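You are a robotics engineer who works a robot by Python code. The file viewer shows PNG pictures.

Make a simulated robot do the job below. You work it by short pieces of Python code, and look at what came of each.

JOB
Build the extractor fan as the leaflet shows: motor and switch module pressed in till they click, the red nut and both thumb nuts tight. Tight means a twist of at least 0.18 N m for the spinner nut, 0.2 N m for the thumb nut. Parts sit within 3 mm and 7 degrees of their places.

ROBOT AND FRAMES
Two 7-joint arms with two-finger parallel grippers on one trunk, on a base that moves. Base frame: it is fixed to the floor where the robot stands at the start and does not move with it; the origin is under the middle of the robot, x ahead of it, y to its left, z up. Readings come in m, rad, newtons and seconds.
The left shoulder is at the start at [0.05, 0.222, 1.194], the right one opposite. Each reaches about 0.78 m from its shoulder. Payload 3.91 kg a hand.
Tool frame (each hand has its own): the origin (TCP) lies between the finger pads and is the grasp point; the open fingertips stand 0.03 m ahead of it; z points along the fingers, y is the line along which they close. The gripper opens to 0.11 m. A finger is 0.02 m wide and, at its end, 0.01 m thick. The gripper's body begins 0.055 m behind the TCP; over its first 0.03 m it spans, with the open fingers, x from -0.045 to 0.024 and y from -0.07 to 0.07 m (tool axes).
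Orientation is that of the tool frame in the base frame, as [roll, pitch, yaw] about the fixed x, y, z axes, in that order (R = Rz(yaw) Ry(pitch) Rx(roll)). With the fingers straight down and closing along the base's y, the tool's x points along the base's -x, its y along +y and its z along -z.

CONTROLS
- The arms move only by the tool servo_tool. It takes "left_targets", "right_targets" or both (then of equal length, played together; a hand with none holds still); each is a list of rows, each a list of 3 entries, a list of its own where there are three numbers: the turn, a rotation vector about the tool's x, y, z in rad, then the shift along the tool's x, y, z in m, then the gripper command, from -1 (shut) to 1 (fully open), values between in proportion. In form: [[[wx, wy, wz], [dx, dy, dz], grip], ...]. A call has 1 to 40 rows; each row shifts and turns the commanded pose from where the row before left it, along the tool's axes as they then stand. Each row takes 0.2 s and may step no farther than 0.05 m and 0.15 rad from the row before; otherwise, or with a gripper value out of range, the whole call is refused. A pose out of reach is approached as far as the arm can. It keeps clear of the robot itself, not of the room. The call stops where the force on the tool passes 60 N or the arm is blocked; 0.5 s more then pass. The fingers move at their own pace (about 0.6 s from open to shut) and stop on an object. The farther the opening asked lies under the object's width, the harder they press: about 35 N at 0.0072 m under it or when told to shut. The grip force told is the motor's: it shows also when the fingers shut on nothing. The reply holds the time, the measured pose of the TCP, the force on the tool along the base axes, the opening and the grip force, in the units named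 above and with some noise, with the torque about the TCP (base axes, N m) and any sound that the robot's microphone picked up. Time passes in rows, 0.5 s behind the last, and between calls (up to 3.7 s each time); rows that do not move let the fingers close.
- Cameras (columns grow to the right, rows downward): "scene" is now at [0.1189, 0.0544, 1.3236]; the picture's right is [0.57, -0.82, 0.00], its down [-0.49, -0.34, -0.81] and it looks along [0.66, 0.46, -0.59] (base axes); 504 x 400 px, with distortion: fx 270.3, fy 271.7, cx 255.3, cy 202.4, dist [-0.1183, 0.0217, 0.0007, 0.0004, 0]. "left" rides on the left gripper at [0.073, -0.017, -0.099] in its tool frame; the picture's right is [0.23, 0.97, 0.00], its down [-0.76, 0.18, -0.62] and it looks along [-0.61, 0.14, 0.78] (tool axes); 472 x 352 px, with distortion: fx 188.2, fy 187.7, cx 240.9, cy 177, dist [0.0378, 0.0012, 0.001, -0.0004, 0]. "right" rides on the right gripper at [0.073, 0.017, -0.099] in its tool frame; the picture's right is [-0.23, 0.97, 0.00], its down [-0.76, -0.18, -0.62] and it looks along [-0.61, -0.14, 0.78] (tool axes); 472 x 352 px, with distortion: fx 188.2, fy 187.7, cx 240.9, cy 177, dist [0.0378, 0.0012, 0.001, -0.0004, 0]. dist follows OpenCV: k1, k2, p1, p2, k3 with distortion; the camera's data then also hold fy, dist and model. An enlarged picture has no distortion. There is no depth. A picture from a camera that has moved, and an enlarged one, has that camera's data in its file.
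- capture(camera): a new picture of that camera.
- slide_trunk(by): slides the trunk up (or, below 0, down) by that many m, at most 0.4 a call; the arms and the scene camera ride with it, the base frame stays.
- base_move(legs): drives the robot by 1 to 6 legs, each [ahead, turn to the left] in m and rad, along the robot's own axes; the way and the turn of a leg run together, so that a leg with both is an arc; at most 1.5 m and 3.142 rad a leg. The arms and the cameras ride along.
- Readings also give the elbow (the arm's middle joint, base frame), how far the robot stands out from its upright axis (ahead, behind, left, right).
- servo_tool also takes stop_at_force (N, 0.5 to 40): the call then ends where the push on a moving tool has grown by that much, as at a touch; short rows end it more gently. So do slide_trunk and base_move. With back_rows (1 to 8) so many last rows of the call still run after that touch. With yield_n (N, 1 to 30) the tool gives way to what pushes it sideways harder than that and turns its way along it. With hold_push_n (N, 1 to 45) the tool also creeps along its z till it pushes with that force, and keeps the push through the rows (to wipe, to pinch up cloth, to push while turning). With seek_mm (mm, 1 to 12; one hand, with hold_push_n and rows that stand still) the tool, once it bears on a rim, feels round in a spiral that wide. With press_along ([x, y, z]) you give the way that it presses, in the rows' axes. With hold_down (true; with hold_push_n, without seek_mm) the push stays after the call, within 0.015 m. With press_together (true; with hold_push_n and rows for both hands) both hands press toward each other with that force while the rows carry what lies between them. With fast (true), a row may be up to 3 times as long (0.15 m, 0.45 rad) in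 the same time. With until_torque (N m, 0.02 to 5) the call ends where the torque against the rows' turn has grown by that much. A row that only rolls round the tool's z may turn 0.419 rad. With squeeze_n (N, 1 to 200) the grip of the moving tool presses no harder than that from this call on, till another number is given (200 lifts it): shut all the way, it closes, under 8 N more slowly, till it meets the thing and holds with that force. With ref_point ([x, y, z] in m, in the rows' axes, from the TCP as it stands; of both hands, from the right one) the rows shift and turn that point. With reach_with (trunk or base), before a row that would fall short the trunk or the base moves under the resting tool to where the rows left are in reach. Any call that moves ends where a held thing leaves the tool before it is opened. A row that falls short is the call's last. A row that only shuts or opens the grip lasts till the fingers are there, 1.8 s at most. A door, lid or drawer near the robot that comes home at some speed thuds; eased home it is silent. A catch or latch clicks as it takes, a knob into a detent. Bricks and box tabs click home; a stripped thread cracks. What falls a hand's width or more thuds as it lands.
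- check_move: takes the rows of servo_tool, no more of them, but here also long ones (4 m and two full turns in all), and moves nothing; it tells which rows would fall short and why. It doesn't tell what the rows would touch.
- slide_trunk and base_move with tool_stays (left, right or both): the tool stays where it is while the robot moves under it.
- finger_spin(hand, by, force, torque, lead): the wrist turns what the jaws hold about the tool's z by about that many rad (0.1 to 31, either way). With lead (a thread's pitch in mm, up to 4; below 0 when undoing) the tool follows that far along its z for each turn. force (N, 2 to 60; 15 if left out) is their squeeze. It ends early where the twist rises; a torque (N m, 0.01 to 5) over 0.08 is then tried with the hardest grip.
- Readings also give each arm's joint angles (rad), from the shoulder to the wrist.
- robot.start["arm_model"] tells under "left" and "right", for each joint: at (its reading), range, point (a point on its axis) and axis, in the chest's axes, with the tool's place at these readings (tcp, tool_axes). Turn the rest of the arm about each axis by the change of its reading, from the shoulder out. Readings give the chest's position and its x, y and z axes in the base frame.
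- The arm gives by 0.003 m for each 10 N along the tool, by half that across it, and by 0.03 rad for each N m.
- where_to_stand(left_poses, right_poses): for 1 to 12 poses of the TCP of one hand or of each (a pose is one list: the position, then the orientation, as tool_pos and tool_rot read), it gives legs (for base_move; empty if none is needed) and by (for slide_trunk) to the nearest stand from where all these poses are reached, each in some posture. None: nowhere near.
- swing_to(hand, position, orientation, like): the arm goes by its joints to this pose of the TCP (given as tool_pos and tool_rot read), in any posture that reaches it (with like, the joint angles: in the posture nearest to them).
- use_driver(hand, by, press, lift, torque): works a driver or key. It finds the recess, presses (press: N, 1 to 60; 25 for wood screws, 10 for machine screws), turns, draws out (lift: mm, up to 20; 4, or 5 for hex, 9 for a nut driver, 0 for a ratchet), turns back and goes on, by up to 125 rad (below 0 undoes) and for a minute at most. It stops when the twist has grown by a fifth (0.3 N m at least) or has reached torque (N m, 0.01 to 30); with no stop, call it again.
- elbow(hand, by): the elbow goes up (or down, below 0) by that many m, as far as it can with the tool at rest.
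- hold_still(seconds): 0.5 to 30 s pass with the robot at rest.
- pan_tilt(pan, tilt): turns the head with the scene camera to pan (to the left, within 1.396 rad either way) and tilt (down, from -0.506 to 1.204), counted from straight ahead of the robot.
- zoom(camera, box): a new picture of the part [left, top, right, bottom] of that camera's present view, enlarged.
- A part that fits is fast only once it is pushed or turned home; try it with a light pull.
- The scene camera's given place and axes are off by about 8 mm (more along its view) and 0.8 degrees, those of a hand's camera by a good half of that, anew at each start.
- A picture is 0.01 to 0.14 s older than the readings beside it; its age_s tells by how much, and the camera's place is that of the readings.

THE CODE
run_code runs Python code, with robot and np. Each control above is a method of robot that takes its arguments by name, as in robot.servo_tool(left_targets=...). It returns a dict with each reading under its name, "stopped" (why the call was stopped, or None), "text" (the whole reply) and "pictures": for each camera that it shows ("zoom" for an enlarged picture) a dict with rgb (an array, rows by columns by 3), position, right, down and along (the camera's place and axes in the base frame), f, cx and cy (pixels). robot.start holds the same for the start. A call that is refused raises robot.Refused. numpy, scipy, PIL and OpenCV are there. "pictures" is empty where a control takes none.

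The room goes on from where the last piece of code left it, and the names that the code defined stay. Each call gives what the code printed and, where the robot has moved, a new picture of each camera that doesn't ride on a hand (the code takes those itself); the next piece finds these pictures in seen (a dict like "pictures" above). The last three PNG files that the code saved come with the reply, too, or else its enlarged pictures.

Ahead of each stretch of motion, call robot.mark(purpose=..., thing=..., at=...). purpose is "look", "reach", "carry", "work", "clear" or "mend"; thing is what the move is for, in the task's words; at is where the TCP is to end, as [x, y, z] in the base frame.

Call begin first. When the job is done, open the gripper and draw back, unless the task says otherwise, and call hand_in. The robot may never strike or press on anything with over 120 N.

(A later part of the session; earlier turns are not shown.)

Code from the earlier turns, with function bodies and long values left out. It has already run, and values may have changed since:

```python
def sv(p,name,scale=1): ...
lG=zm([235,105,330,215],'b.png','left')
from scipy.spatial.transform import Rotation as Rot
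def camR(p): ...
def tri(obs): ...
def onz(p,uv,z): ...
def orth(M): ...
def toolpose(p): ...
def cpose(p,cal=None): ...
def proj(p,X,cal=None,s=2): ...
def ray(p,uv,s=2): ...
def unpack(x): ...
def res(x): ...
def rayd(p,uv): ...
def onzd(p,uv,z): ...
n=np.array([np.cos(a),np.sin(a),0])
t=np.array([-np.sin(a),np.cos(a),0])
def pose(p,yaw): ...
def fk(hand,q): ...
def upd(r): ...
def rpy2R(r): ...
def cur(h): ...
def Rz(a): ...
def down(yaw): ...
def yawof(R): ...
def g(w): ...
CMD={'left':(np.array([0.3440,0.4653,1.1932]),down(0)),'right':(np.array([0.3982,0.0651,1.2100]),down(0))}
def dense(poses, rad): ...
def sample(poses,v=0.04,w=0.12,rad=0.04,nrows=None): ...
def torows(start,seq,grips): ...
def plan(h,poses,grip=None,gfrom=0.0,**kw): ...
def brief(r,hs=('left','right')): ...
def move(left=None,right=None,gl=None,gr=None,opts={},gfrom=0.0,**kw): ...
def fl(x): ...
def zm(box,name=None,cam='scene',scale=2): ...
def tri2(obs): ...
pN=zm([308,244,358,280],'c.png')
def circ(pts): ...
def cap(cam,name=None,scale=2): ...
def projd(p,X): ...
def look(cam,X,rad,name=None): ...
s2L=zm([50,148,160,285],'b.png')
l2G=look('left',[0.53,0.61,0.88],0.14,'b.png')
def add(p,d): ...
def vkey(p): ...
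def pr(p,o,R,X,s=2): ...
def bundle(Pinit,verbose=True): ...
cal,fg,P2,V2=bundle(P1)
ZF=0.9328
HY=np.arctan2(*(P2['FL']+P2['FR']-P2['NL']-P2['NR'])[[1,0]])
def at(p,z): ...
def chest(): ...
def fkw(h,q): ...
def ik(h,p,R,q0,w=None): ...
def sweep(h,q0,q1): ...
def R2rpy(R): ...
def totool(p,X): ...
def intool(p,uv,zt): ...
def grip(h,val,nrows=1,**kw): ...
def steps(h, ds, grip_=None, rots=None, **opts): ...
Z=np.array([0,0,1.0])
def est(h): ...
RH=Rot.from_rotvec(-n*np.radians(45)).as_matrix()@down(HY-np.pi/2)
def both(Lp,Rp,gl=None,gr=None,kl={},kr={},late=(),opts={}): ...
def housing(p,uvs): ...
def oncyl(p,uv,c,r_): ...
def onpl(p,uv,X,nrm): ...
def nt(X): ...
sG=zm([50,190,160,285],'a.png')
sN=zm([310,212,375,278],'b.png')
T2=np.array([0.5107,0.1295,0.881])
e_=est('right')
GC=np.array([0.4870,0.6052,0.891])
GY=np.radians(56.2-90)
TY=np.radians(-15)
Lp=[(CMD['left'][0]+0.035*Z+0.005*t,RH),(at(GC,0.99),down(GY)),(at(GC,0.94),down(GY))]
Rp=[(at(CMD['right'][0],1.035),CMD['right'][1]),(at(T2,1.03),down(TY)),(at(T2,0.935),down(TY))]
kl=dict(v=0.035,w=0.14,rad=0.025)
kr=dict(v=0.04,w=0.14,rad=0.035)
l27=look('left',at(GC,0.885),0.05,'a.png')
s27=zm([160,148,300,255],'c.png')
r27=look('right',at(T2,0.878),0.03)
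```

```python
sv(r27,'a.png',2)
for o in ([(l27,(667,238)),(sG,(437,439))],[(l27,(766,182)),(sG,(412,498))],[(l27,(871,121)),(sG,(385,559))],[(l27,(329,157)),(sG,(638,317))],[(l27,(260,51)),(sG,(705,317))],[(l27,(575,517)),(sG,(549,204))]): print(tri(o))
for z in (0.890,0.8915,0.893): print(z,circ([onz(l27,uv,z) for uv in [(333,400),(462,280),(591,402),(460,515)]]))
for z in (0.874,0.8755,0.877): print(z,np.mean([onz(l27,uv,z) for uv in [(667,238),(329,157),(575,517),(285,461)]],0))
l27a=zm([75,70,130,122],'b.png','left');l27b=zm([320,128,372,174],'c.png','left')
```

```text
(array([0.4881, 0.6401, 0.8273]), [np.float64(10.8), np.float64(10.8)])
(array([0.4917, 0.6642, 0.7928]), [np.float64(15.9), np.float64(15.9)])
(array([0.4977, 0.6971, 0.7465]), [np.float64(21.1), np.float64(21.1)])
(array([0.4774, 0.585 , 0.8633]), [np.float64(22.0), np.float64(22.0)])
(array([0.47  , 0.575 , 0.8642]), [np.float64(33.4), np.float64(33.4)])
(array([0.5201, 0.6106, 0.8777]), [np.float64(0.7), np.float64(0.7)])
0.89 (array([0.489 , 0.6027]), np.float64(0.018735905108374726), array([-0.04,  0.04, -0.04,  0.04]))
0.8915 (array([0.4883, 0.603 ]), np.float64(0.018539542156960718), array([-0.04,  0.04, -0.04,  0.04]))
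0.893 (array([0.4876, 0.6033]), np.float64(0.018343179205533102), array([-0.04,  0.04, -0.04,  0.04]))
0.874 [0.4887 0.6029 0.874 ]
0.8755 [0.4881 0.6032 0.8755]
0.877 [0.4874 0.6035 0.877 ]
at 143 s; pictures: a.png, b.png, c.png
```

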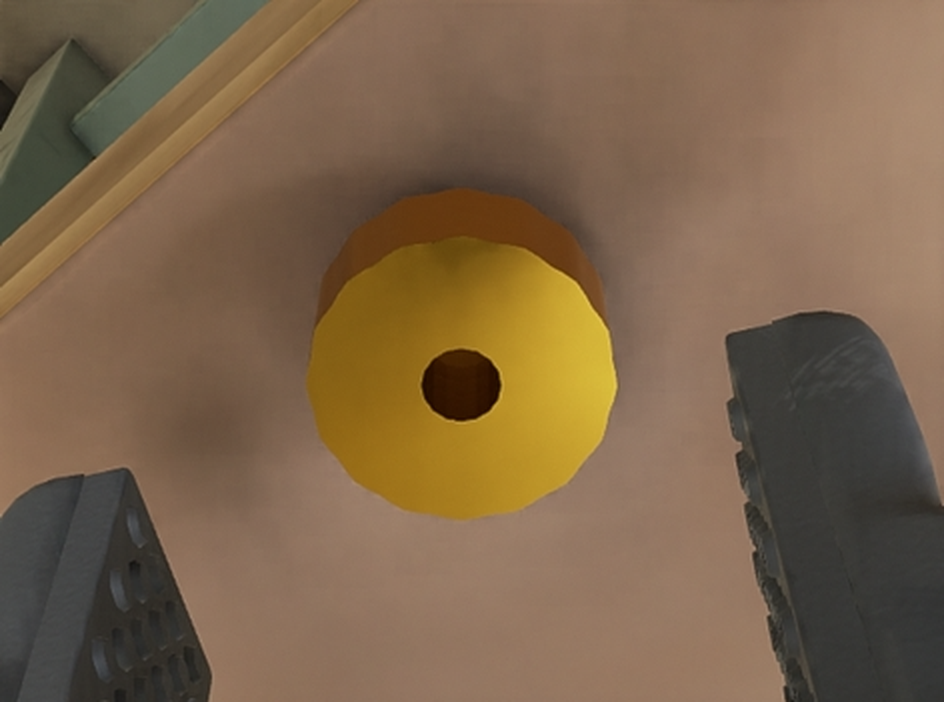

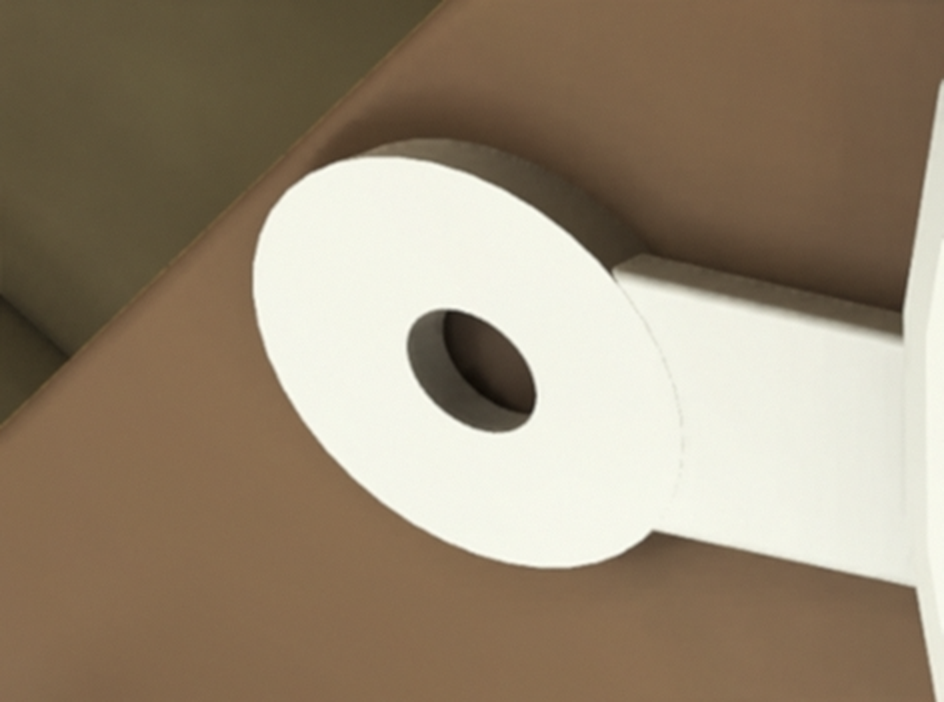

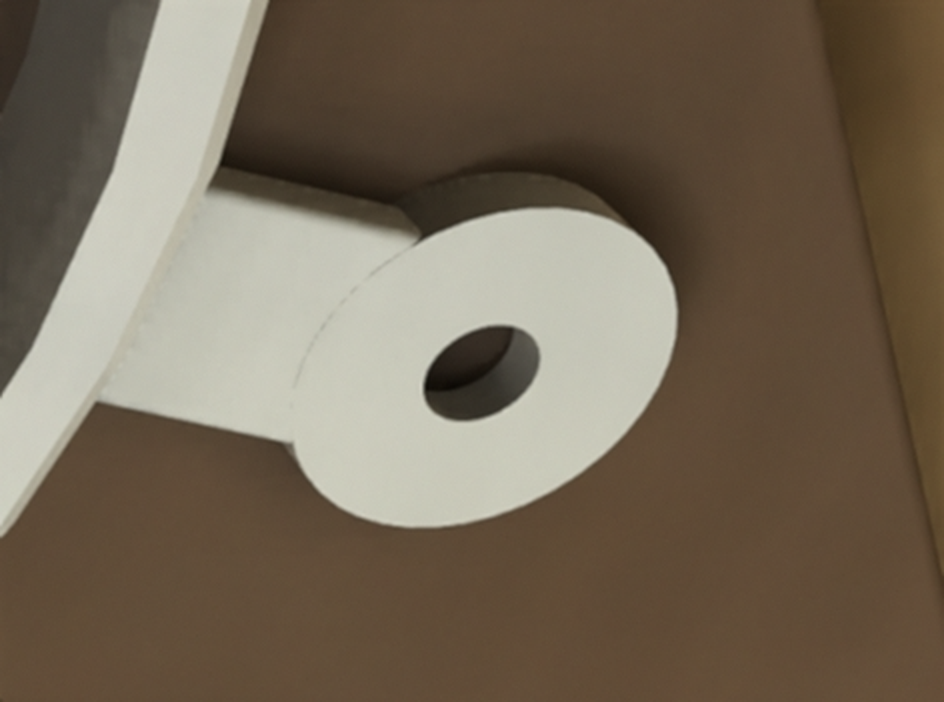

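```python
for o in ([(l27,(329,157)),(sG,(437,439))],[(l27,(260,51)),(sG,(412,498))],[(l27,(285,461)),(sG,(638,317))]): print(tri(o))
for z in (0.8645,0.8655,0.8665):
    A=onz(l27a,(472,370.5),z);B=onz(l27b,(482,373),z);print(z,(A+B)/2,np.linalg.norm(A-B),np.degrees(np.arctan2(*(B-A)[[1,0]])))
print(circ([onz(l27a,uv,0.8655) for uv in [(407,347),(450,308),(537,395),(497,433)]]))
dl=np.array([0.4883,0.6030,0])-at(toolpose(l27)[0],0);print(dl)
c=onz(r27,(461.5,385),0.8808);dr=at(c-toolpose(r27)[0],0);print(c,dr,circ([onz(r27,uv,0.8808) for uv in [(306,381),(461,236),(617,382),(465,519)]]))
tl=at(CMD['left'][0]+0.8*dl,CMD['left'][0][2]-(0.9375-0.9092));tr=at(CMD['right'][0]+0.8*dr,CMD['right'][0][2]-(0.9341-0.9035))
r=both([(tl,down(GY))],[(tr,down(TY))],kl=dict(v=0.015),kr=dict(v=0.015))
print(est('left'),est('right'))
l28=look('left',at(GC,0.885),0.04,'a.png')
r28=look('right',at(T2,0.878),0.028,'b.png')
```

```text
(array([0.4527, 0.5973, 0.8788]), [np.float64(0.4), np.float64(0.4)])
(array([0.4381, 0.5945, 0.878 ]), [np.float64(0.3), np.float64(0.3)])
(array([0.4923, 0.5704, 0.8792]), [np.float64(0.7), np.float64(0.7)])
0.8645 [0.488  0.6033 0.8645] 0.22904704370707976 56.06403370895534
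0.8655 [0.4876 0.6034 0.8655] 0.22768869753430854 56.06403370895535
0.8665 [0.4872 0.6036 0.8665] 0.22633035136153734 56.06403370895535
(array([0.4241, 0.509 ]), np.float64(0.003714755519448155), array([-0.02,  0.02, -0.02,  0.02]))
[ 0.0016 -0.0032  0.    ]
[0.5107 0.1285 0.8808] [ 0.0017 -0.0003  0.    ] (array([0.5106, 0.1285]), np.float64(0.013312209285644862), array([ 0.02, -0.02,  0.02, -0.01]))
t 144.6 stopped: None
left [0.4879 0.6035 0.9097] yaw -33.67 z [ 0.0002 -0.0033 -1.    ] err mm [-0.4  0.9 -2. ] F [-0.6, -0.7, -0.9] M [0.0, 0.02, 0.01] open 0.0625 gf 0.1 q [1.098, 1.086, -1.307, 1.909, 1.318, -1.491, 0.026] elb [0.2429, 0.7537, 1.1232]
right [0.5106 0.1283 0.9027] yaw -15.05 z [-0.0004 -0.0015 -1.    ] err mm [-1.4 -1.  -1.7] F [0.2, -0.8, -1.0] M [0.01, 0.04, -0.03] open 0.0426 gf 0.0 q [1.351, 0.944, -1.702, 2.187, -1.859, 1.401, -1.414] elb [0.4604, -0.1499, 1.1485]
  * left joints allow a turn about the tool's z of : [2.967, -2.967]
  * right joints allow a turn about the tool's z of : [4.538, -1.571]
(array([0.4878, 0.603 , 0.9094]), array([[-0.8313,  0.5558,  0.0008],
       [ 0.5558,  0.8313, -0.0041],
       [-0.0029, -0.0029, -1.    ]])) (array([0.5108, 0.128 , 0.9036]), array([[-0.9661,  0.2583,  0.0006],
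       [ 0.2583,  0.9661, -0.0037],
       [-0.0016, -0.0035, -1.    ]]))
at 145 s; pictures: scene, a.png, b.png
```

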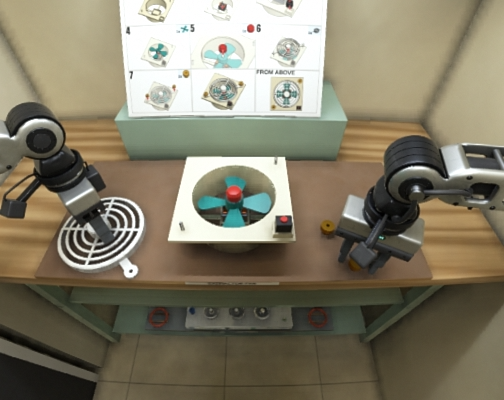

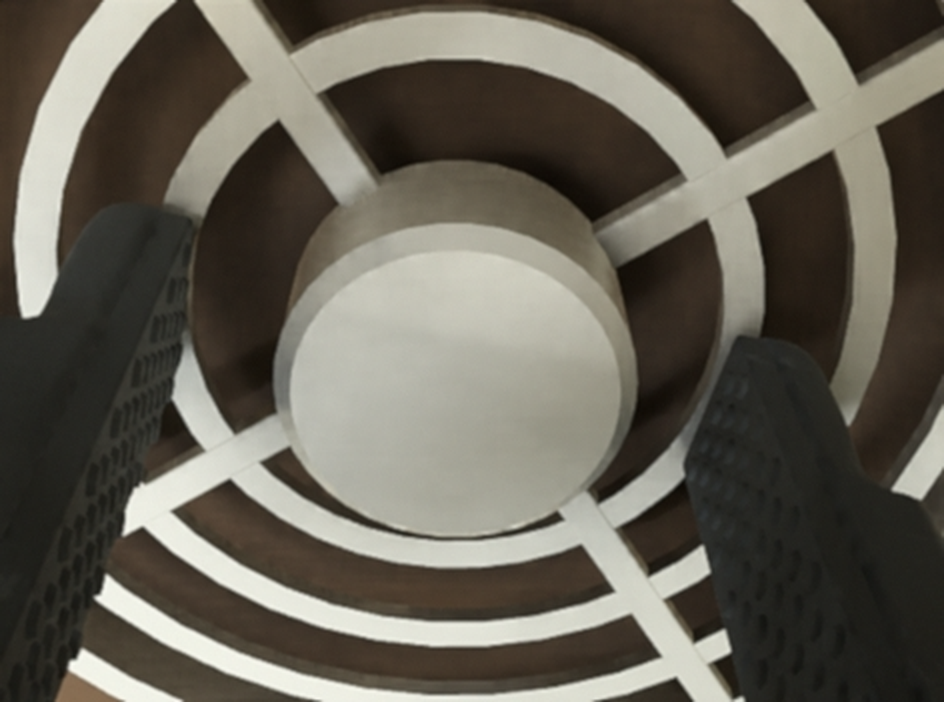

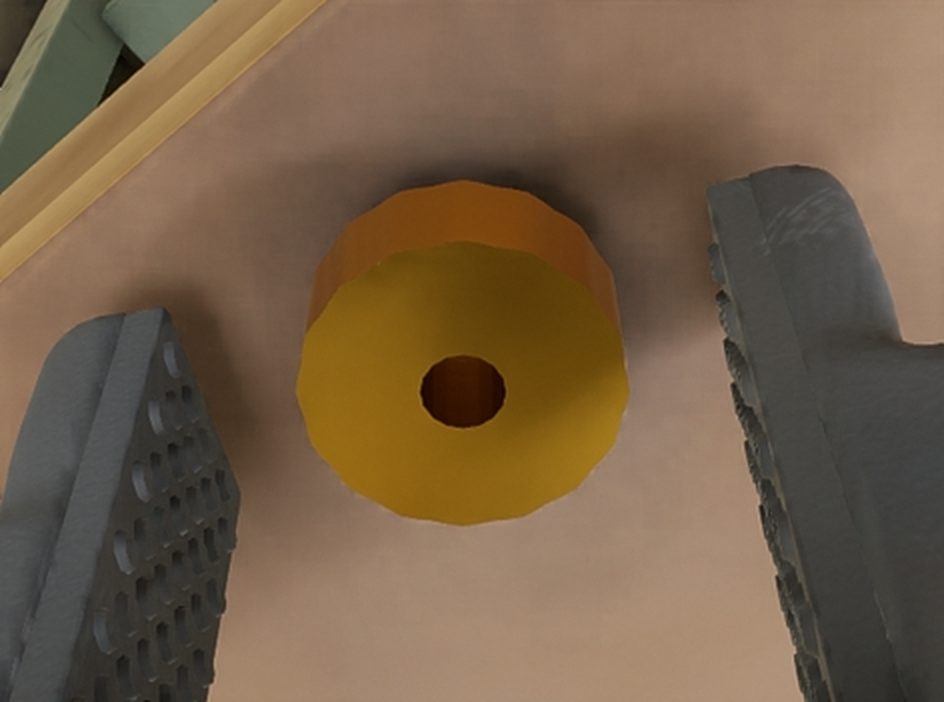

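```python
for z in (0.015,0.017): print(z,circ([intool(l28,uv,z) for uv in [(290,395),(457,250),(621,395),(455,533)]]))
r=grip('left',-1.0);eL=est('left');print(eL)
def ear(sy,name): 
    e=est('left');return look('left',e[0]+e[1]@np.array([0,sy*0.113,0.048]),0.026,name)
l29a=ear(-1,'a.png');l29b=ear(1,'b.png')
l29=look('left',at(GC,0.885),0.04,'c.png')
SN=onz(s27,(155,546),0.9529);SF=onz(s27,(837,75),0.9529);print(SN,SF,np.linalg.norm(SN-SF),(SN+SF)/2,np.degrees(np.arctan2(*(SN-SF)[[1,0]])))
print(housing(s27,[(60,677),(976,676),(200,78),(901,83)]))
```

```text
0.015 (array([ 0.0017, -0.0004]), np.float64(0.017998749754726193), array([ 0.04, -0.04,  0.04, -0.03]))
0.017 (array([ 0.0004, -0.0001]), np.float64(0.01832448497302105), array([ 0.04, -0.04,  0.04, -0.03]))
t 145.6 stopped: None
left [0.4878 0.6032 0.9097] yaw -33.67 z [-0.0003 -0.0041 -1.    ] err mm [-0.5  0.6 -2. ] F [0.5, -0.3, 2.1] M [0.15, -0.04, -0.03] open 0.039 gf 34.5 q [1.096, 1.084, -1.307, 1.909, 1.318, -1.491, 0.026] elb [0.2429, 0.7537, 1.1232]
  * left_mean force : [-0.46, 0.22, 0.82]
  * right_mean force : [0.07, -0.37, 0.11]
  * left joints allow a turn about the tool's z of : [2.967, -2.967]
(array([0.4877, 0.6026, 0.9093]), array([[-0.8312,  0.556 ,  0.0002],
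       [ 0.556 ,  0.8312, -0.0047],
       [-0.0027, -0.0038, -1.    ]]))
[0.4833 0.4229 0.9529] [0.6712 0.2984 0.9529] 0.2253872288567749 [0.5772 0.3606 0.9529] 146.47302121765995
(array([0.5774, 0.3607, 0.9328]), np.float64(0.19705155245885886))
at 146 s; pictures: scene, a.png, b.png, c.png
```

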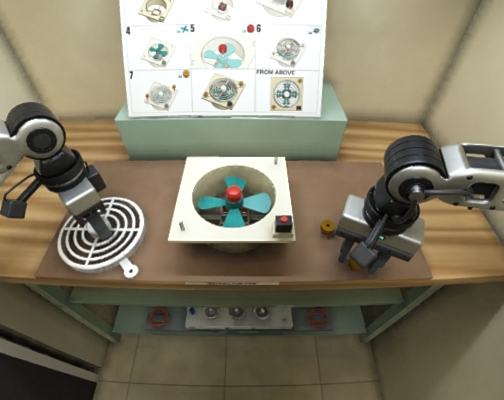

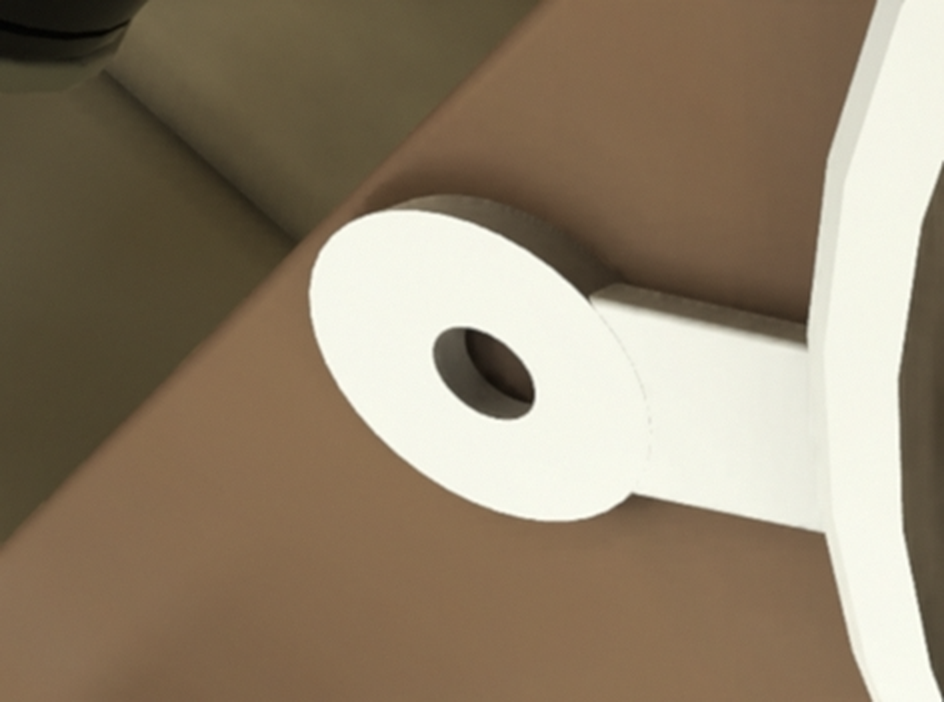

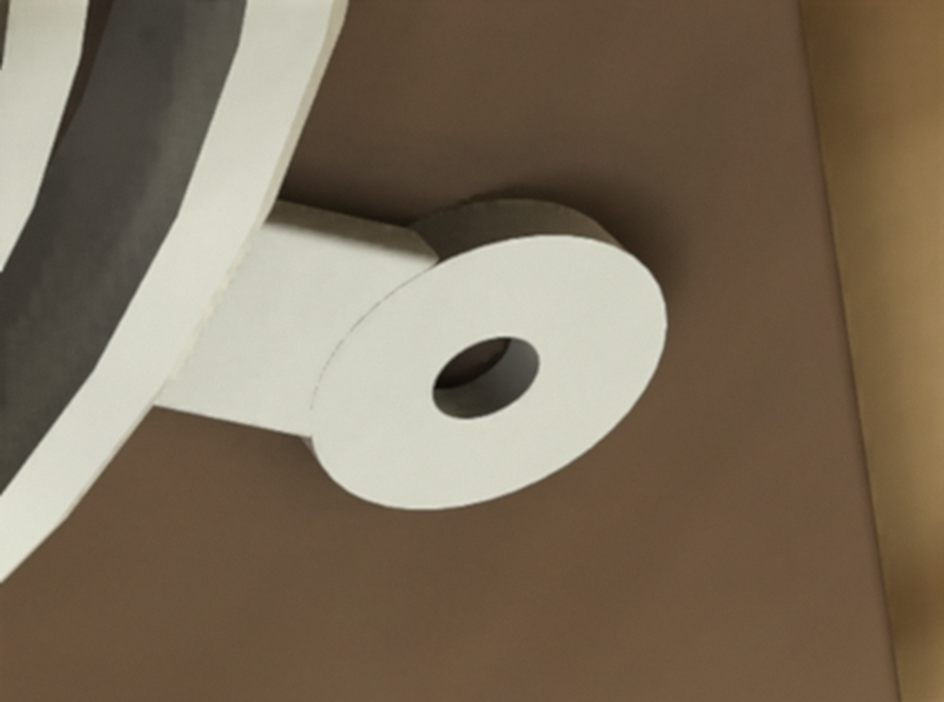

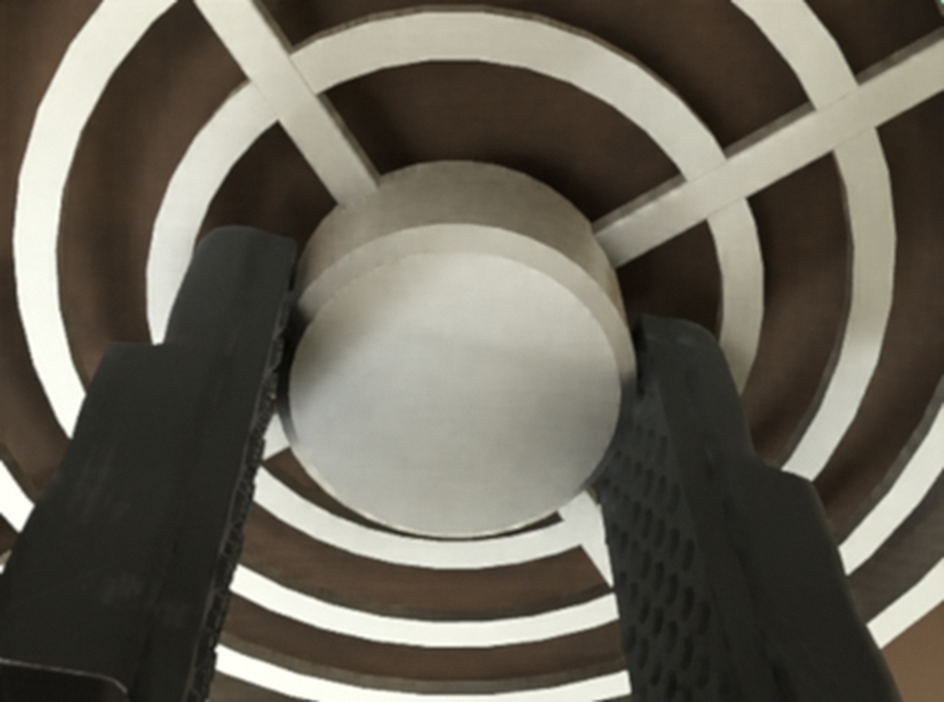

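```python
for z in (0.042,0.043,0.044):
    A=intool(l29a,(484,373),z);B=intool(l29b,(486,377.5),z);print(z,A,B,np.linalg.norm(A-B))
A=intool(l29a,(484,373),0.043);B=intool(l29b,(486,377.5),0.043)
d=down(0)@(B-A);off=np.arctan2(d[1],d[0])-np.pi/2;print(np.degrees(off))
GY2=np.radians(146.35-270)-off
HC2=(SN+SF)/2;tg=at(HC2-down(GY2)@np.r_[((A+B)/2)[:2],0],1.0078);print(tg)
Lp=[(at(CMD['left'][0],1.03),down(GY-0.25)),(at(tg+0.05*t,1.03),down(GY2)),(at(tg,1.03),down(GY2)),(tg,down(GY2))]
txt=robot.check_move(left_targets=plan('left',Lp,v=0.035,w=0.13,rad=0.03)[0])['text'];print(txt)
assert txt.startswith('every')
robot.mark(purpose='carry',thing='grille',at=fl(tg))
r=move(left=Lp,v=0.035,w=0.13,rad=0.03);eL=est('left');print(eL)
l30a=ear(-1,'a.png');l30b=ear(1,'b.png')
s30=zm([160,135,300,250],'c.png')
```

```text
0.042 [ 0.0021 -0.1119  0.042 ] [0.0014 0.1126 0.042 ] 0.22447651222998052
0.043 [ 0.0016 -0.1126  0.043 ] [0.0009 0.1135 0.043 ] 0.22610893171801275
0.044 [ 0.0011 -0.1133  0.044 ] [0.0004 0.1145 0.044 ] 0.22774135120604494
-0.16760645634583463
[0.5761 0.3598 1.0078]
every row is in reach
t 149.5 stopped: None
left [0.5774 0.361  1.0048] yaw -123.28 z [ 0.0005 -0.0039 -1.    ] err mm [ 1.3  1.2 -3. ] F [0.5, 0.2, -1.2] M [0.01, 0.01, 0.02] open 0.039 gf 34.6 q [1.407, 0.3, -1.356, 1.583, 1.415, -1.731, -1.091] elb [0.4177, 0.5986, 1.1502]
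  * left joints allow a turn about the tool's z of : [1.92, -4.189]
(array([0.5776, 0.3606, 1.0048]), array([[ 0.5497,  0.8354,  0.0017],
       [ 0.8354, -0.5497, -0.0046],
       [-0.0029,  0.0039, -1.    ]]))
at 150 s; pictures: scene, a.png, b.png, c.png
```

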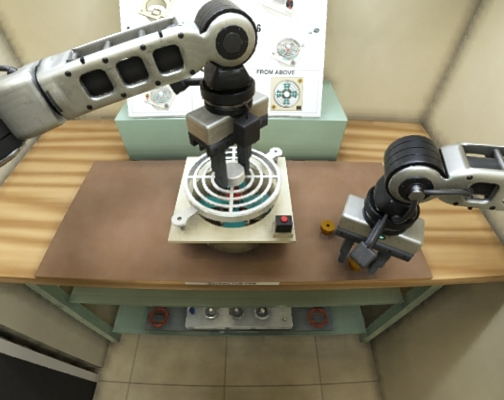

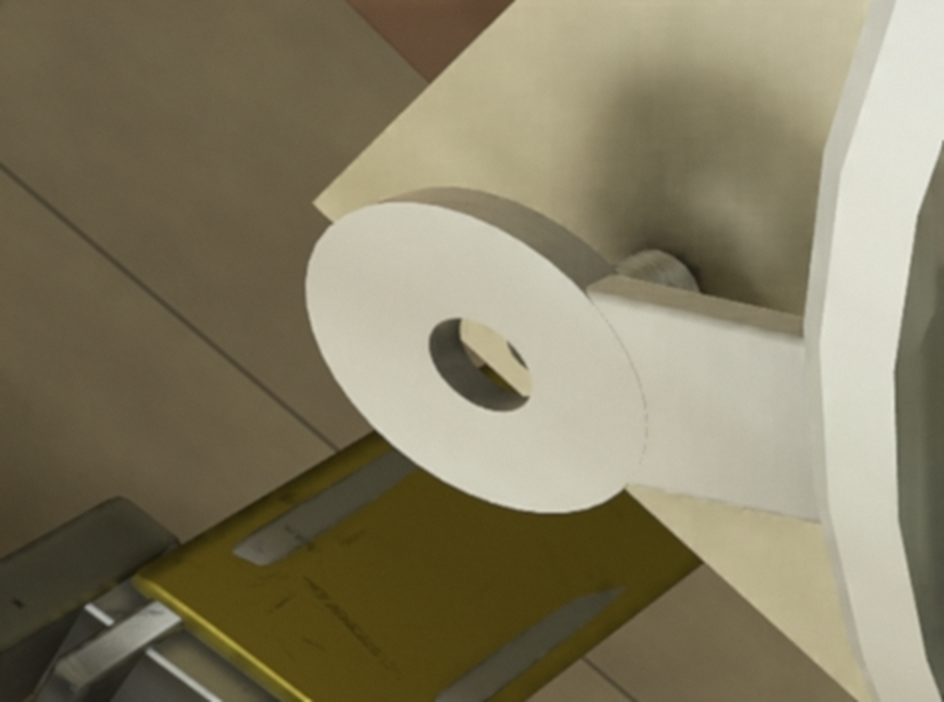

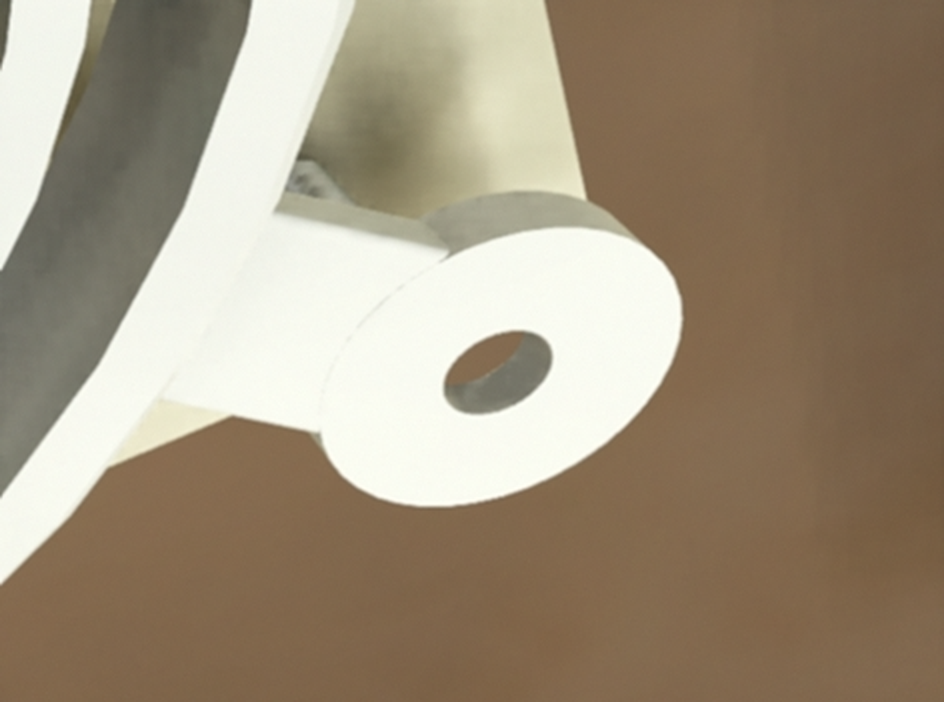

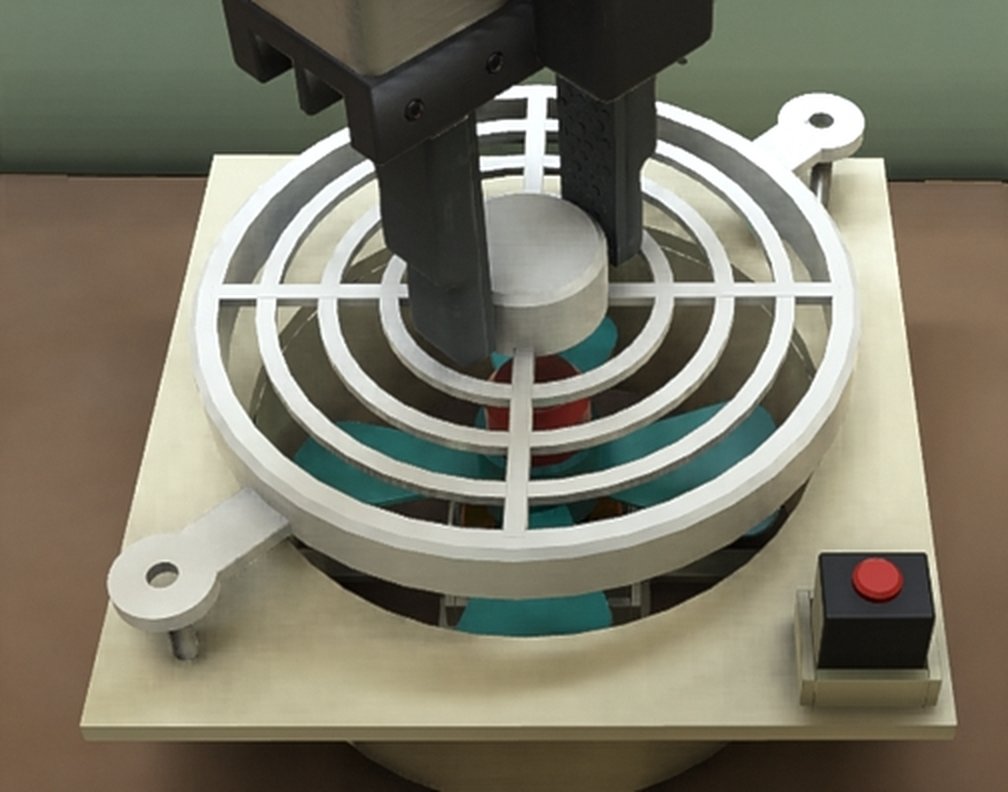

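```python
def isect(a1,a2,b1,b2):
    s=np.linalg.solve(np.array([(a2-a1)[:2],-(b2-b1)[:2]]).T,(b1-a1)[:2]);return a1+s[0]*(a2-a1)
hc,hy=housing(s30,[(80,726),(957,725),(213,154),(884,159)]);print(hc,np.degrees(hy))
def rel(X,c,y): return np.round(1000*(Rz(y).T@(X-c))[:2],2)
print([rel(onz(s30,uv,ZF),hc,hy) for uv in [(80,726),(957,725),(213,154),(884,159)]])
for z in (0.9605,0.9615,0.9625): print('scene',z,rel(onz(s30,(162.5,574.5),z),hc,hy),rel(onz(s30,(821,120.5),z),hc,hy))
h2=housing(s27,[(60,677),(976,676),(200,78),(901,83)]);print('studs',rel(SN,*h2),rel(SF,*h2))
cNL=onz(l30a,(312,203),ZF);cFR=isect(*[onz(l30b,uv,ZF) for uv in [(545,0),(586,198),(107,467),(234,416)]])
lc=(cNL+cFR)/2;ly=np.arctan2(*(cNL-cFR)[[1,0]])-np.radians(135);print(lc,np.degrees(ly),np.linalg.norm(cNL-cFR))
for z in (0.9605,0.9615,0.9625): print('left',z,rel(onz(l30a,(481,365),z),lc,ly),rel(onz(l30b,(498,372),z),lc,ly))
print(tri([(s30,(162.5,574.5)),(l30a,(481,365))]),tri([(s30,(821,120.5)),(l30b,(498,372))]),tri([(s30,(80,726)),(l30a,(312,203))]))
```

```text
[0.5775 0.3609 0.9328] 11.327123026611059
[array([-100.64,  100.52]), array([-100.59, -100.73]), array([100.84, 101.09]), array([ 100.38, -100.89])]
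scene 0.9605 [-78.22  80.18] [ 83.96 -78.65]
scene 0.9615 [-78.97  79.85] [ 82.71 -78.49]
scene 0.9625 [-79.73  79.53] [ 81.46 -78.34]
studs [-80.12  79.42] [ 79.77 -79.45]
[0.5777 0.3603 0.9328] 11.117245057945398 0.2866160433761865
left 0.9605 [-78.93  80.95] [ 82.87 -79.99]
left 0.9615 [-78.1   80.81] [ 82.54 -78.98]
left 0.9625 [-77.27  80.67] [ 82.21 -77.97]
(array([0.4849, 0.4243, 0.9607]), [np.float64(0.3), np.float64(0.3)]) (array([0.6731, 0.3   , 0.9625]), [np.float64(0.2), np.float64(0.2)]) (array([0.459 , 0.4399, 0.933 ]), [np.float64(0.3), np.float64(0.3)])
at 150 s; pictures: none, as the robot has not moved
```

```python
dd=-0.00185*n-0.00095*t
r=steps('left',[0.6*dd-0.0005*Z,0.4*dd-0.001*Z],rots=[-0.001,-0.0007]);print(est('left'))
l31a=ear(-1,'a.png');l31b=ear(1,'b.png')
s31=zm([160,135,300,250],'c.png')
```

```text
t 150.2 stopped: None
left [0.5755 0.358  1.0026] yaw -123.28 z [ 0.0005 -0.0039 -1.    ] err mm [ 1.  -0.5 -3.7] F [-1.0, -0.4, -1.3] M [-0.02, 0.02, 0.0] open 0.039 gf 35.2 q [1.405, 0.3, -1.358, 1.592, 1.412, -1.73, -1.082] elb [0.4196, 0.5988, 1.1482]
  * left joints allow a turn about the tool's z of : [1.92, -4.189]
(array([0.5746, 0.3583, 1.003 ]), array([[ 0.5492,  0.8357,  0.001 ],
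       [ 0.8357, -0.5492, -0.0047],
       [-0.0034,  0.0034, -1.    ]]))
at 150 s; pictures: scene, a.png, b.png, c.png
```

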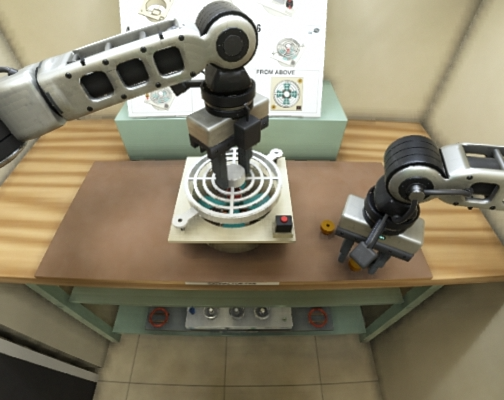

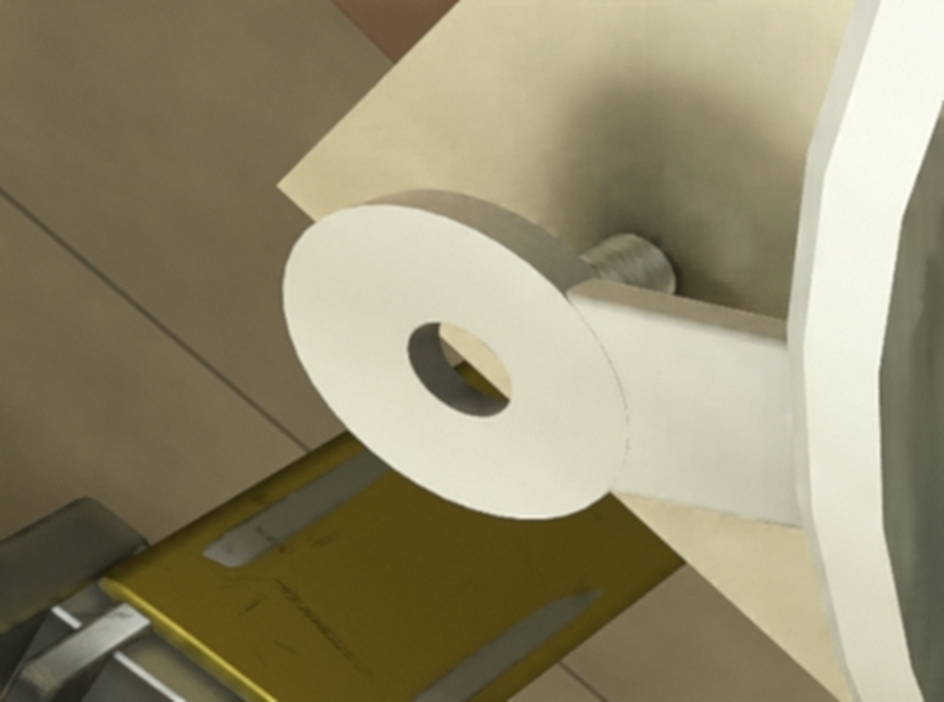

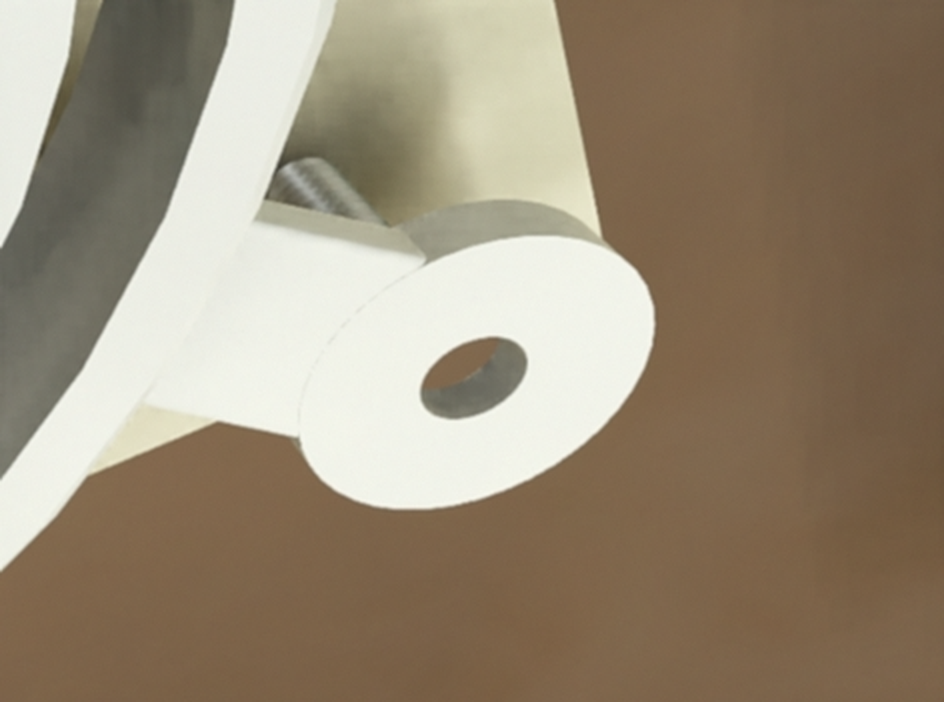

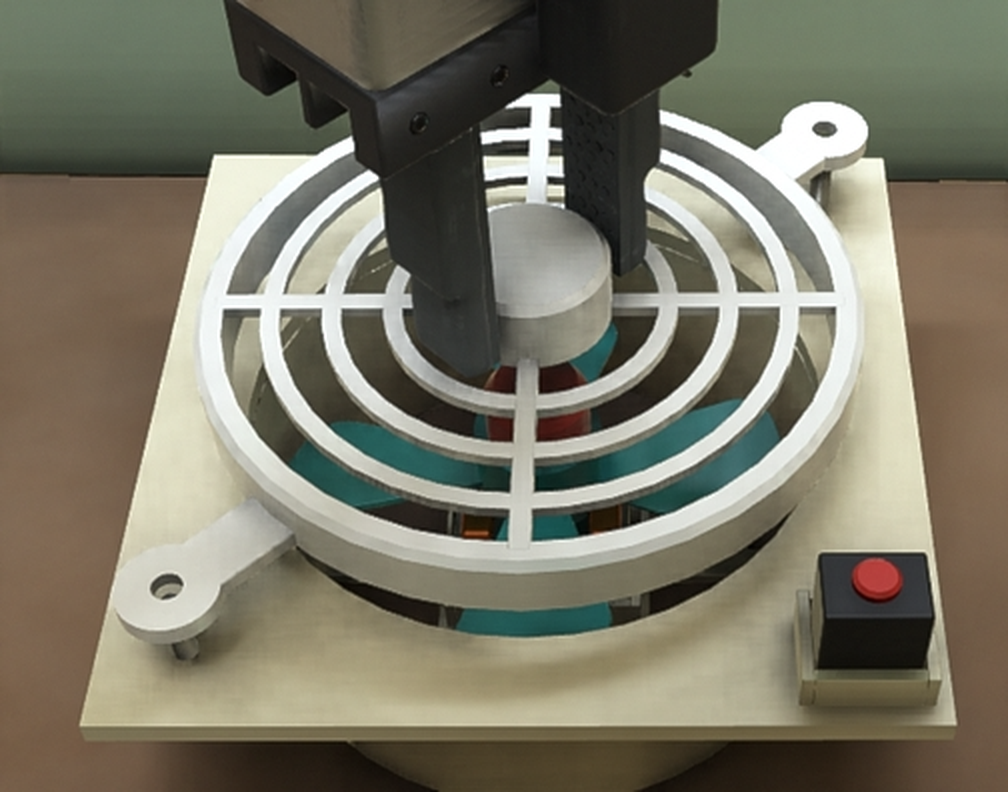

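```python
zN,zF=0.9590,0.9606
a1=rel(onz(s30,(166.5,586),zN),hc,hy);a2=rel(onz(s30,(825,129),zF),hc,hy);print('scene',a1,a2)
cNL=onz(l31a,(275,185),ZF);cFR=isect(*[onz(l31b,uv,ZF) for uv in [(553,0),(601,237),(88,474),(219,422)]])
lc=(cNL+cFR)/2;ly=np.arctan2(*(cNL-cFR)[[1,0]])-np.radians(135)
b1=rel(onz(l31a,(460,369),zN),lc,ly);b2=rel(onz(l31b,(474,378),zF),lc,ly);print('left',b1,b2)
o_=(a1+a2+b1+b2)/4000;print(o_)
if np.linalg.norm(o_)<0.001:
    robot.mark(purpose='carry',thing='grille',at=fl(at(CMD['left'][0],0.982)))
    r=steps('left',[-0.7*(o_[0]*n+o_[1]*t)-0.001*Z]+[-0.0015*Z]*4+[-0.003*Z]*4+[-0.0015*Z]*4,stop_at_force=5);print(est('left'))
    l32a=ear(-1,'a.png');l32b=ear(1,'b.png')
    s32=zm([160,135,300,250],'c.png')
```

```text
scene [-80.32  79.21] [ 80.06 -79.53]
left [-80.56  79.63] [ 80.34 -79.18]
[-0.0001  0.    ]
t 153.4 stopped: stopped in row 13 (left hand): the force on the tool changed by as much as was asked; the commanded pose now lies on the row's line, as far along as the tool got
left [0.5745 0.3594 0.9816] yaw -123.62 z [ 0.0033  0.0002 -1.    ] err mm [-0.1  0.9  0. ] F [3.2, 0.0, -0.8] M [0.09, -0.01, -0.11] open 0.039 gf 34.6 q [1.368, 0.304, -1.382, 1.592, 1.375, -1.7, -1.089] elb [0.4182, 0.599, 1.141]
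  * left joints allow a turn about the tool's z of : [1.92, -4.189]
  * stopped in row 13 (left hand) : the force on the tool changed by as much as was asked; the commanded pose now lies on the row's line, as far along as the tool got
(array([0.5751, 0.3596, 0.9817]), array([[ 0.5531,  0.8331,  0.003 ],
       [ 0.8331, -0.5531, -0.0001],
       [ 0.0016,  0.0026, -1.    ]]))
at 153 s; pictures: scene, a.png, b.png, c.png
```

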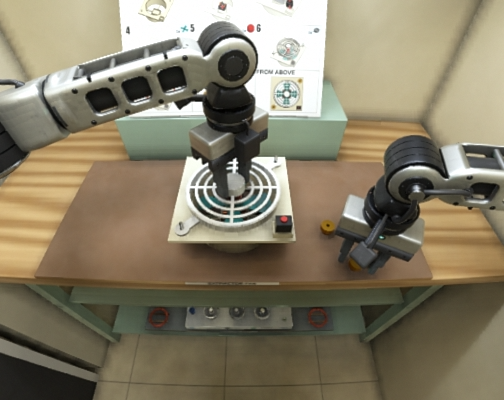

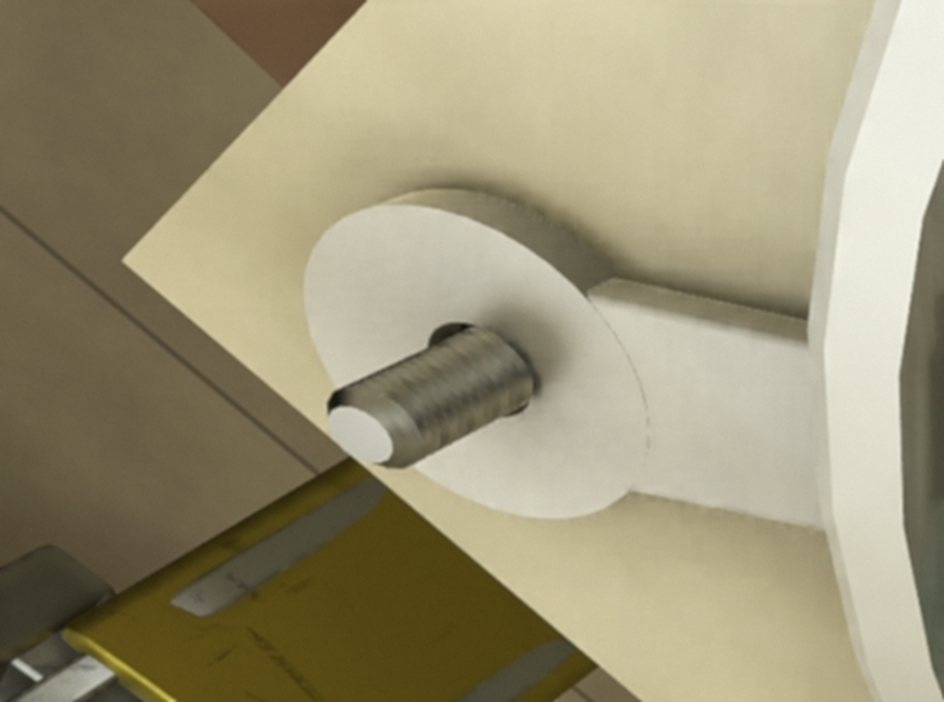

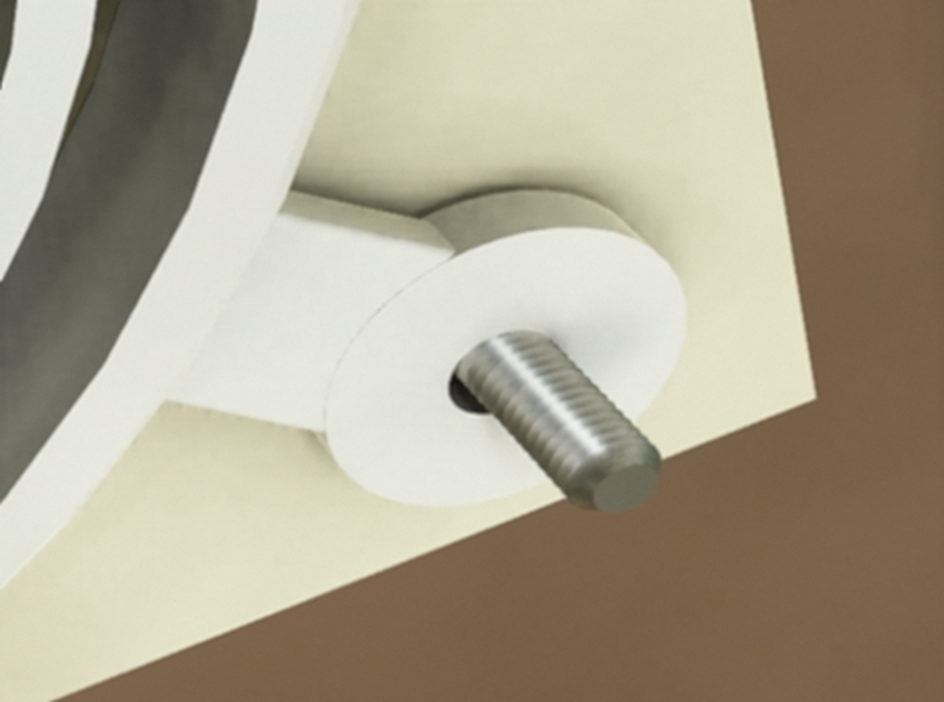

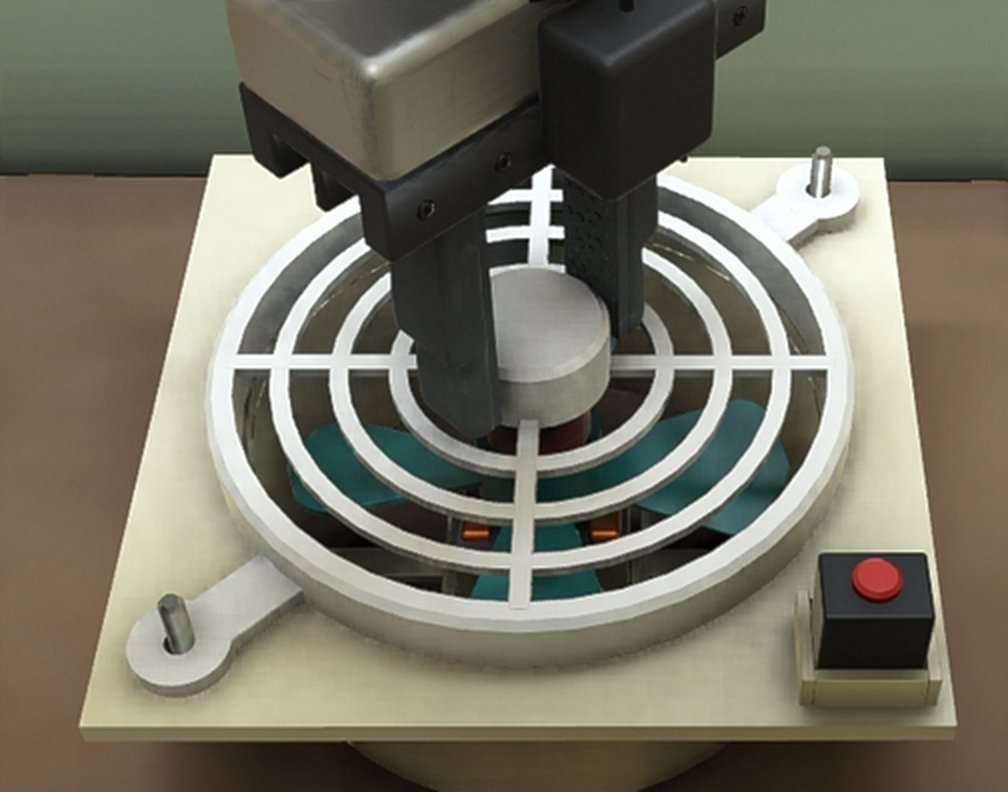

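```python
cb=circ([onz(s30,uv,ZF) for uv in [(520,664),(400,645),(305,598),(650,645),(750,590),(825,500)]]);print(cb)
for rr in (0.083,0.084): print(rr,[oncyl(s30,uv,np.r_[cb[0],0],rr)[2] for uv in [(520,664),(520,631)]],oncyl(s30,(520,622),np.r_[cb[0],0],rr-0.0015)[2])
for z in (0.947,0.949,0.951): print(z,np.mean([onz(s30,uv,z) for uv in [(279,362),(781,363)]],0))
print(tri([(s30,(170,601)),(l32a,(360,434))]),tri([(s30,(822,151)),(l32b,(625,489))]))
print('tn',[(z,circ([intool(r28,uv,z) for uv in [(296,391),(463,240),(629,391),(467,526)]])[:2],intool(r28,(463,391.5),z)) for z in (0.021,0.022,0.023)])
HC2=hc.copy()
RH2=Rot.from_rotvec(-n*np.radians(50)).as_matrix()@down(HY-np.pi/2)
cp=at(HC2,ZF)+0.085*t+0.071*n;PH2=cp-RH2@np.array([0.01,0,0.03]);print(PH2)
CMD['left']=(est('left')[0],CMD['left'][1])
Lp=[(at(CMD['left'][0],1.02),CMD['left'][1]),(PH2+0.05*Z,Rot.from_rotvec(-n*np.radians(45)).as_matrix()@down(HY-np.pi/2)),(PH2+0.007*Z,RH2)]
print(robot.check_move(left_targets=plan('left',Lp,v=0.03,w=0.14,rad=0.02)[0])['text'])
```

```text
(array([0.5751, 0.3612]), np.float64(0.08132430588768216), array([-0.09, -0.26,  0.16,  0.42, -0.27,  0.04]))
0.083 [np.float64(0.9353783070750323), np.float64(0.9486676265133613)] 0.9500949752916881
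0.084 [np.float64(0.9368405348810664), np.float64(0.9500741700787636)] 0.9514870802082607
0.947 [0.5784 0.3622 0.947 ]
0.949 [0.5766 0.3617 0.949 ]
0.951 [0.5748 0.3611 0.951 ]
(array([0.4836, 0.4236, 0.9527]), [np.float64(0.2), np.float64(0.2)]) (array([0.6718, 0.2987, 0.953 ]), [np.float64(0.5), np.float64(0.5)])
tn [(0.021, (array([0.0014, 0.0006]), np.float64(0.013084586484553332)), array([0.0014, 0.0007, 0.021 ])), (0.022, (array([0.0008, 0.0005]), np.float64(0.013198444349059655)), array([0.0008, 0.0005, 0.022 ])), (0.023, (array([0.0002, 0.0003]), np.float64(0.013312302213565988)), array([0.0002, 0.0004, 0.023 ]))]
[0.6274 0.4743 0.9597]
every row is in reach
at 153 s; pictures: scene
```

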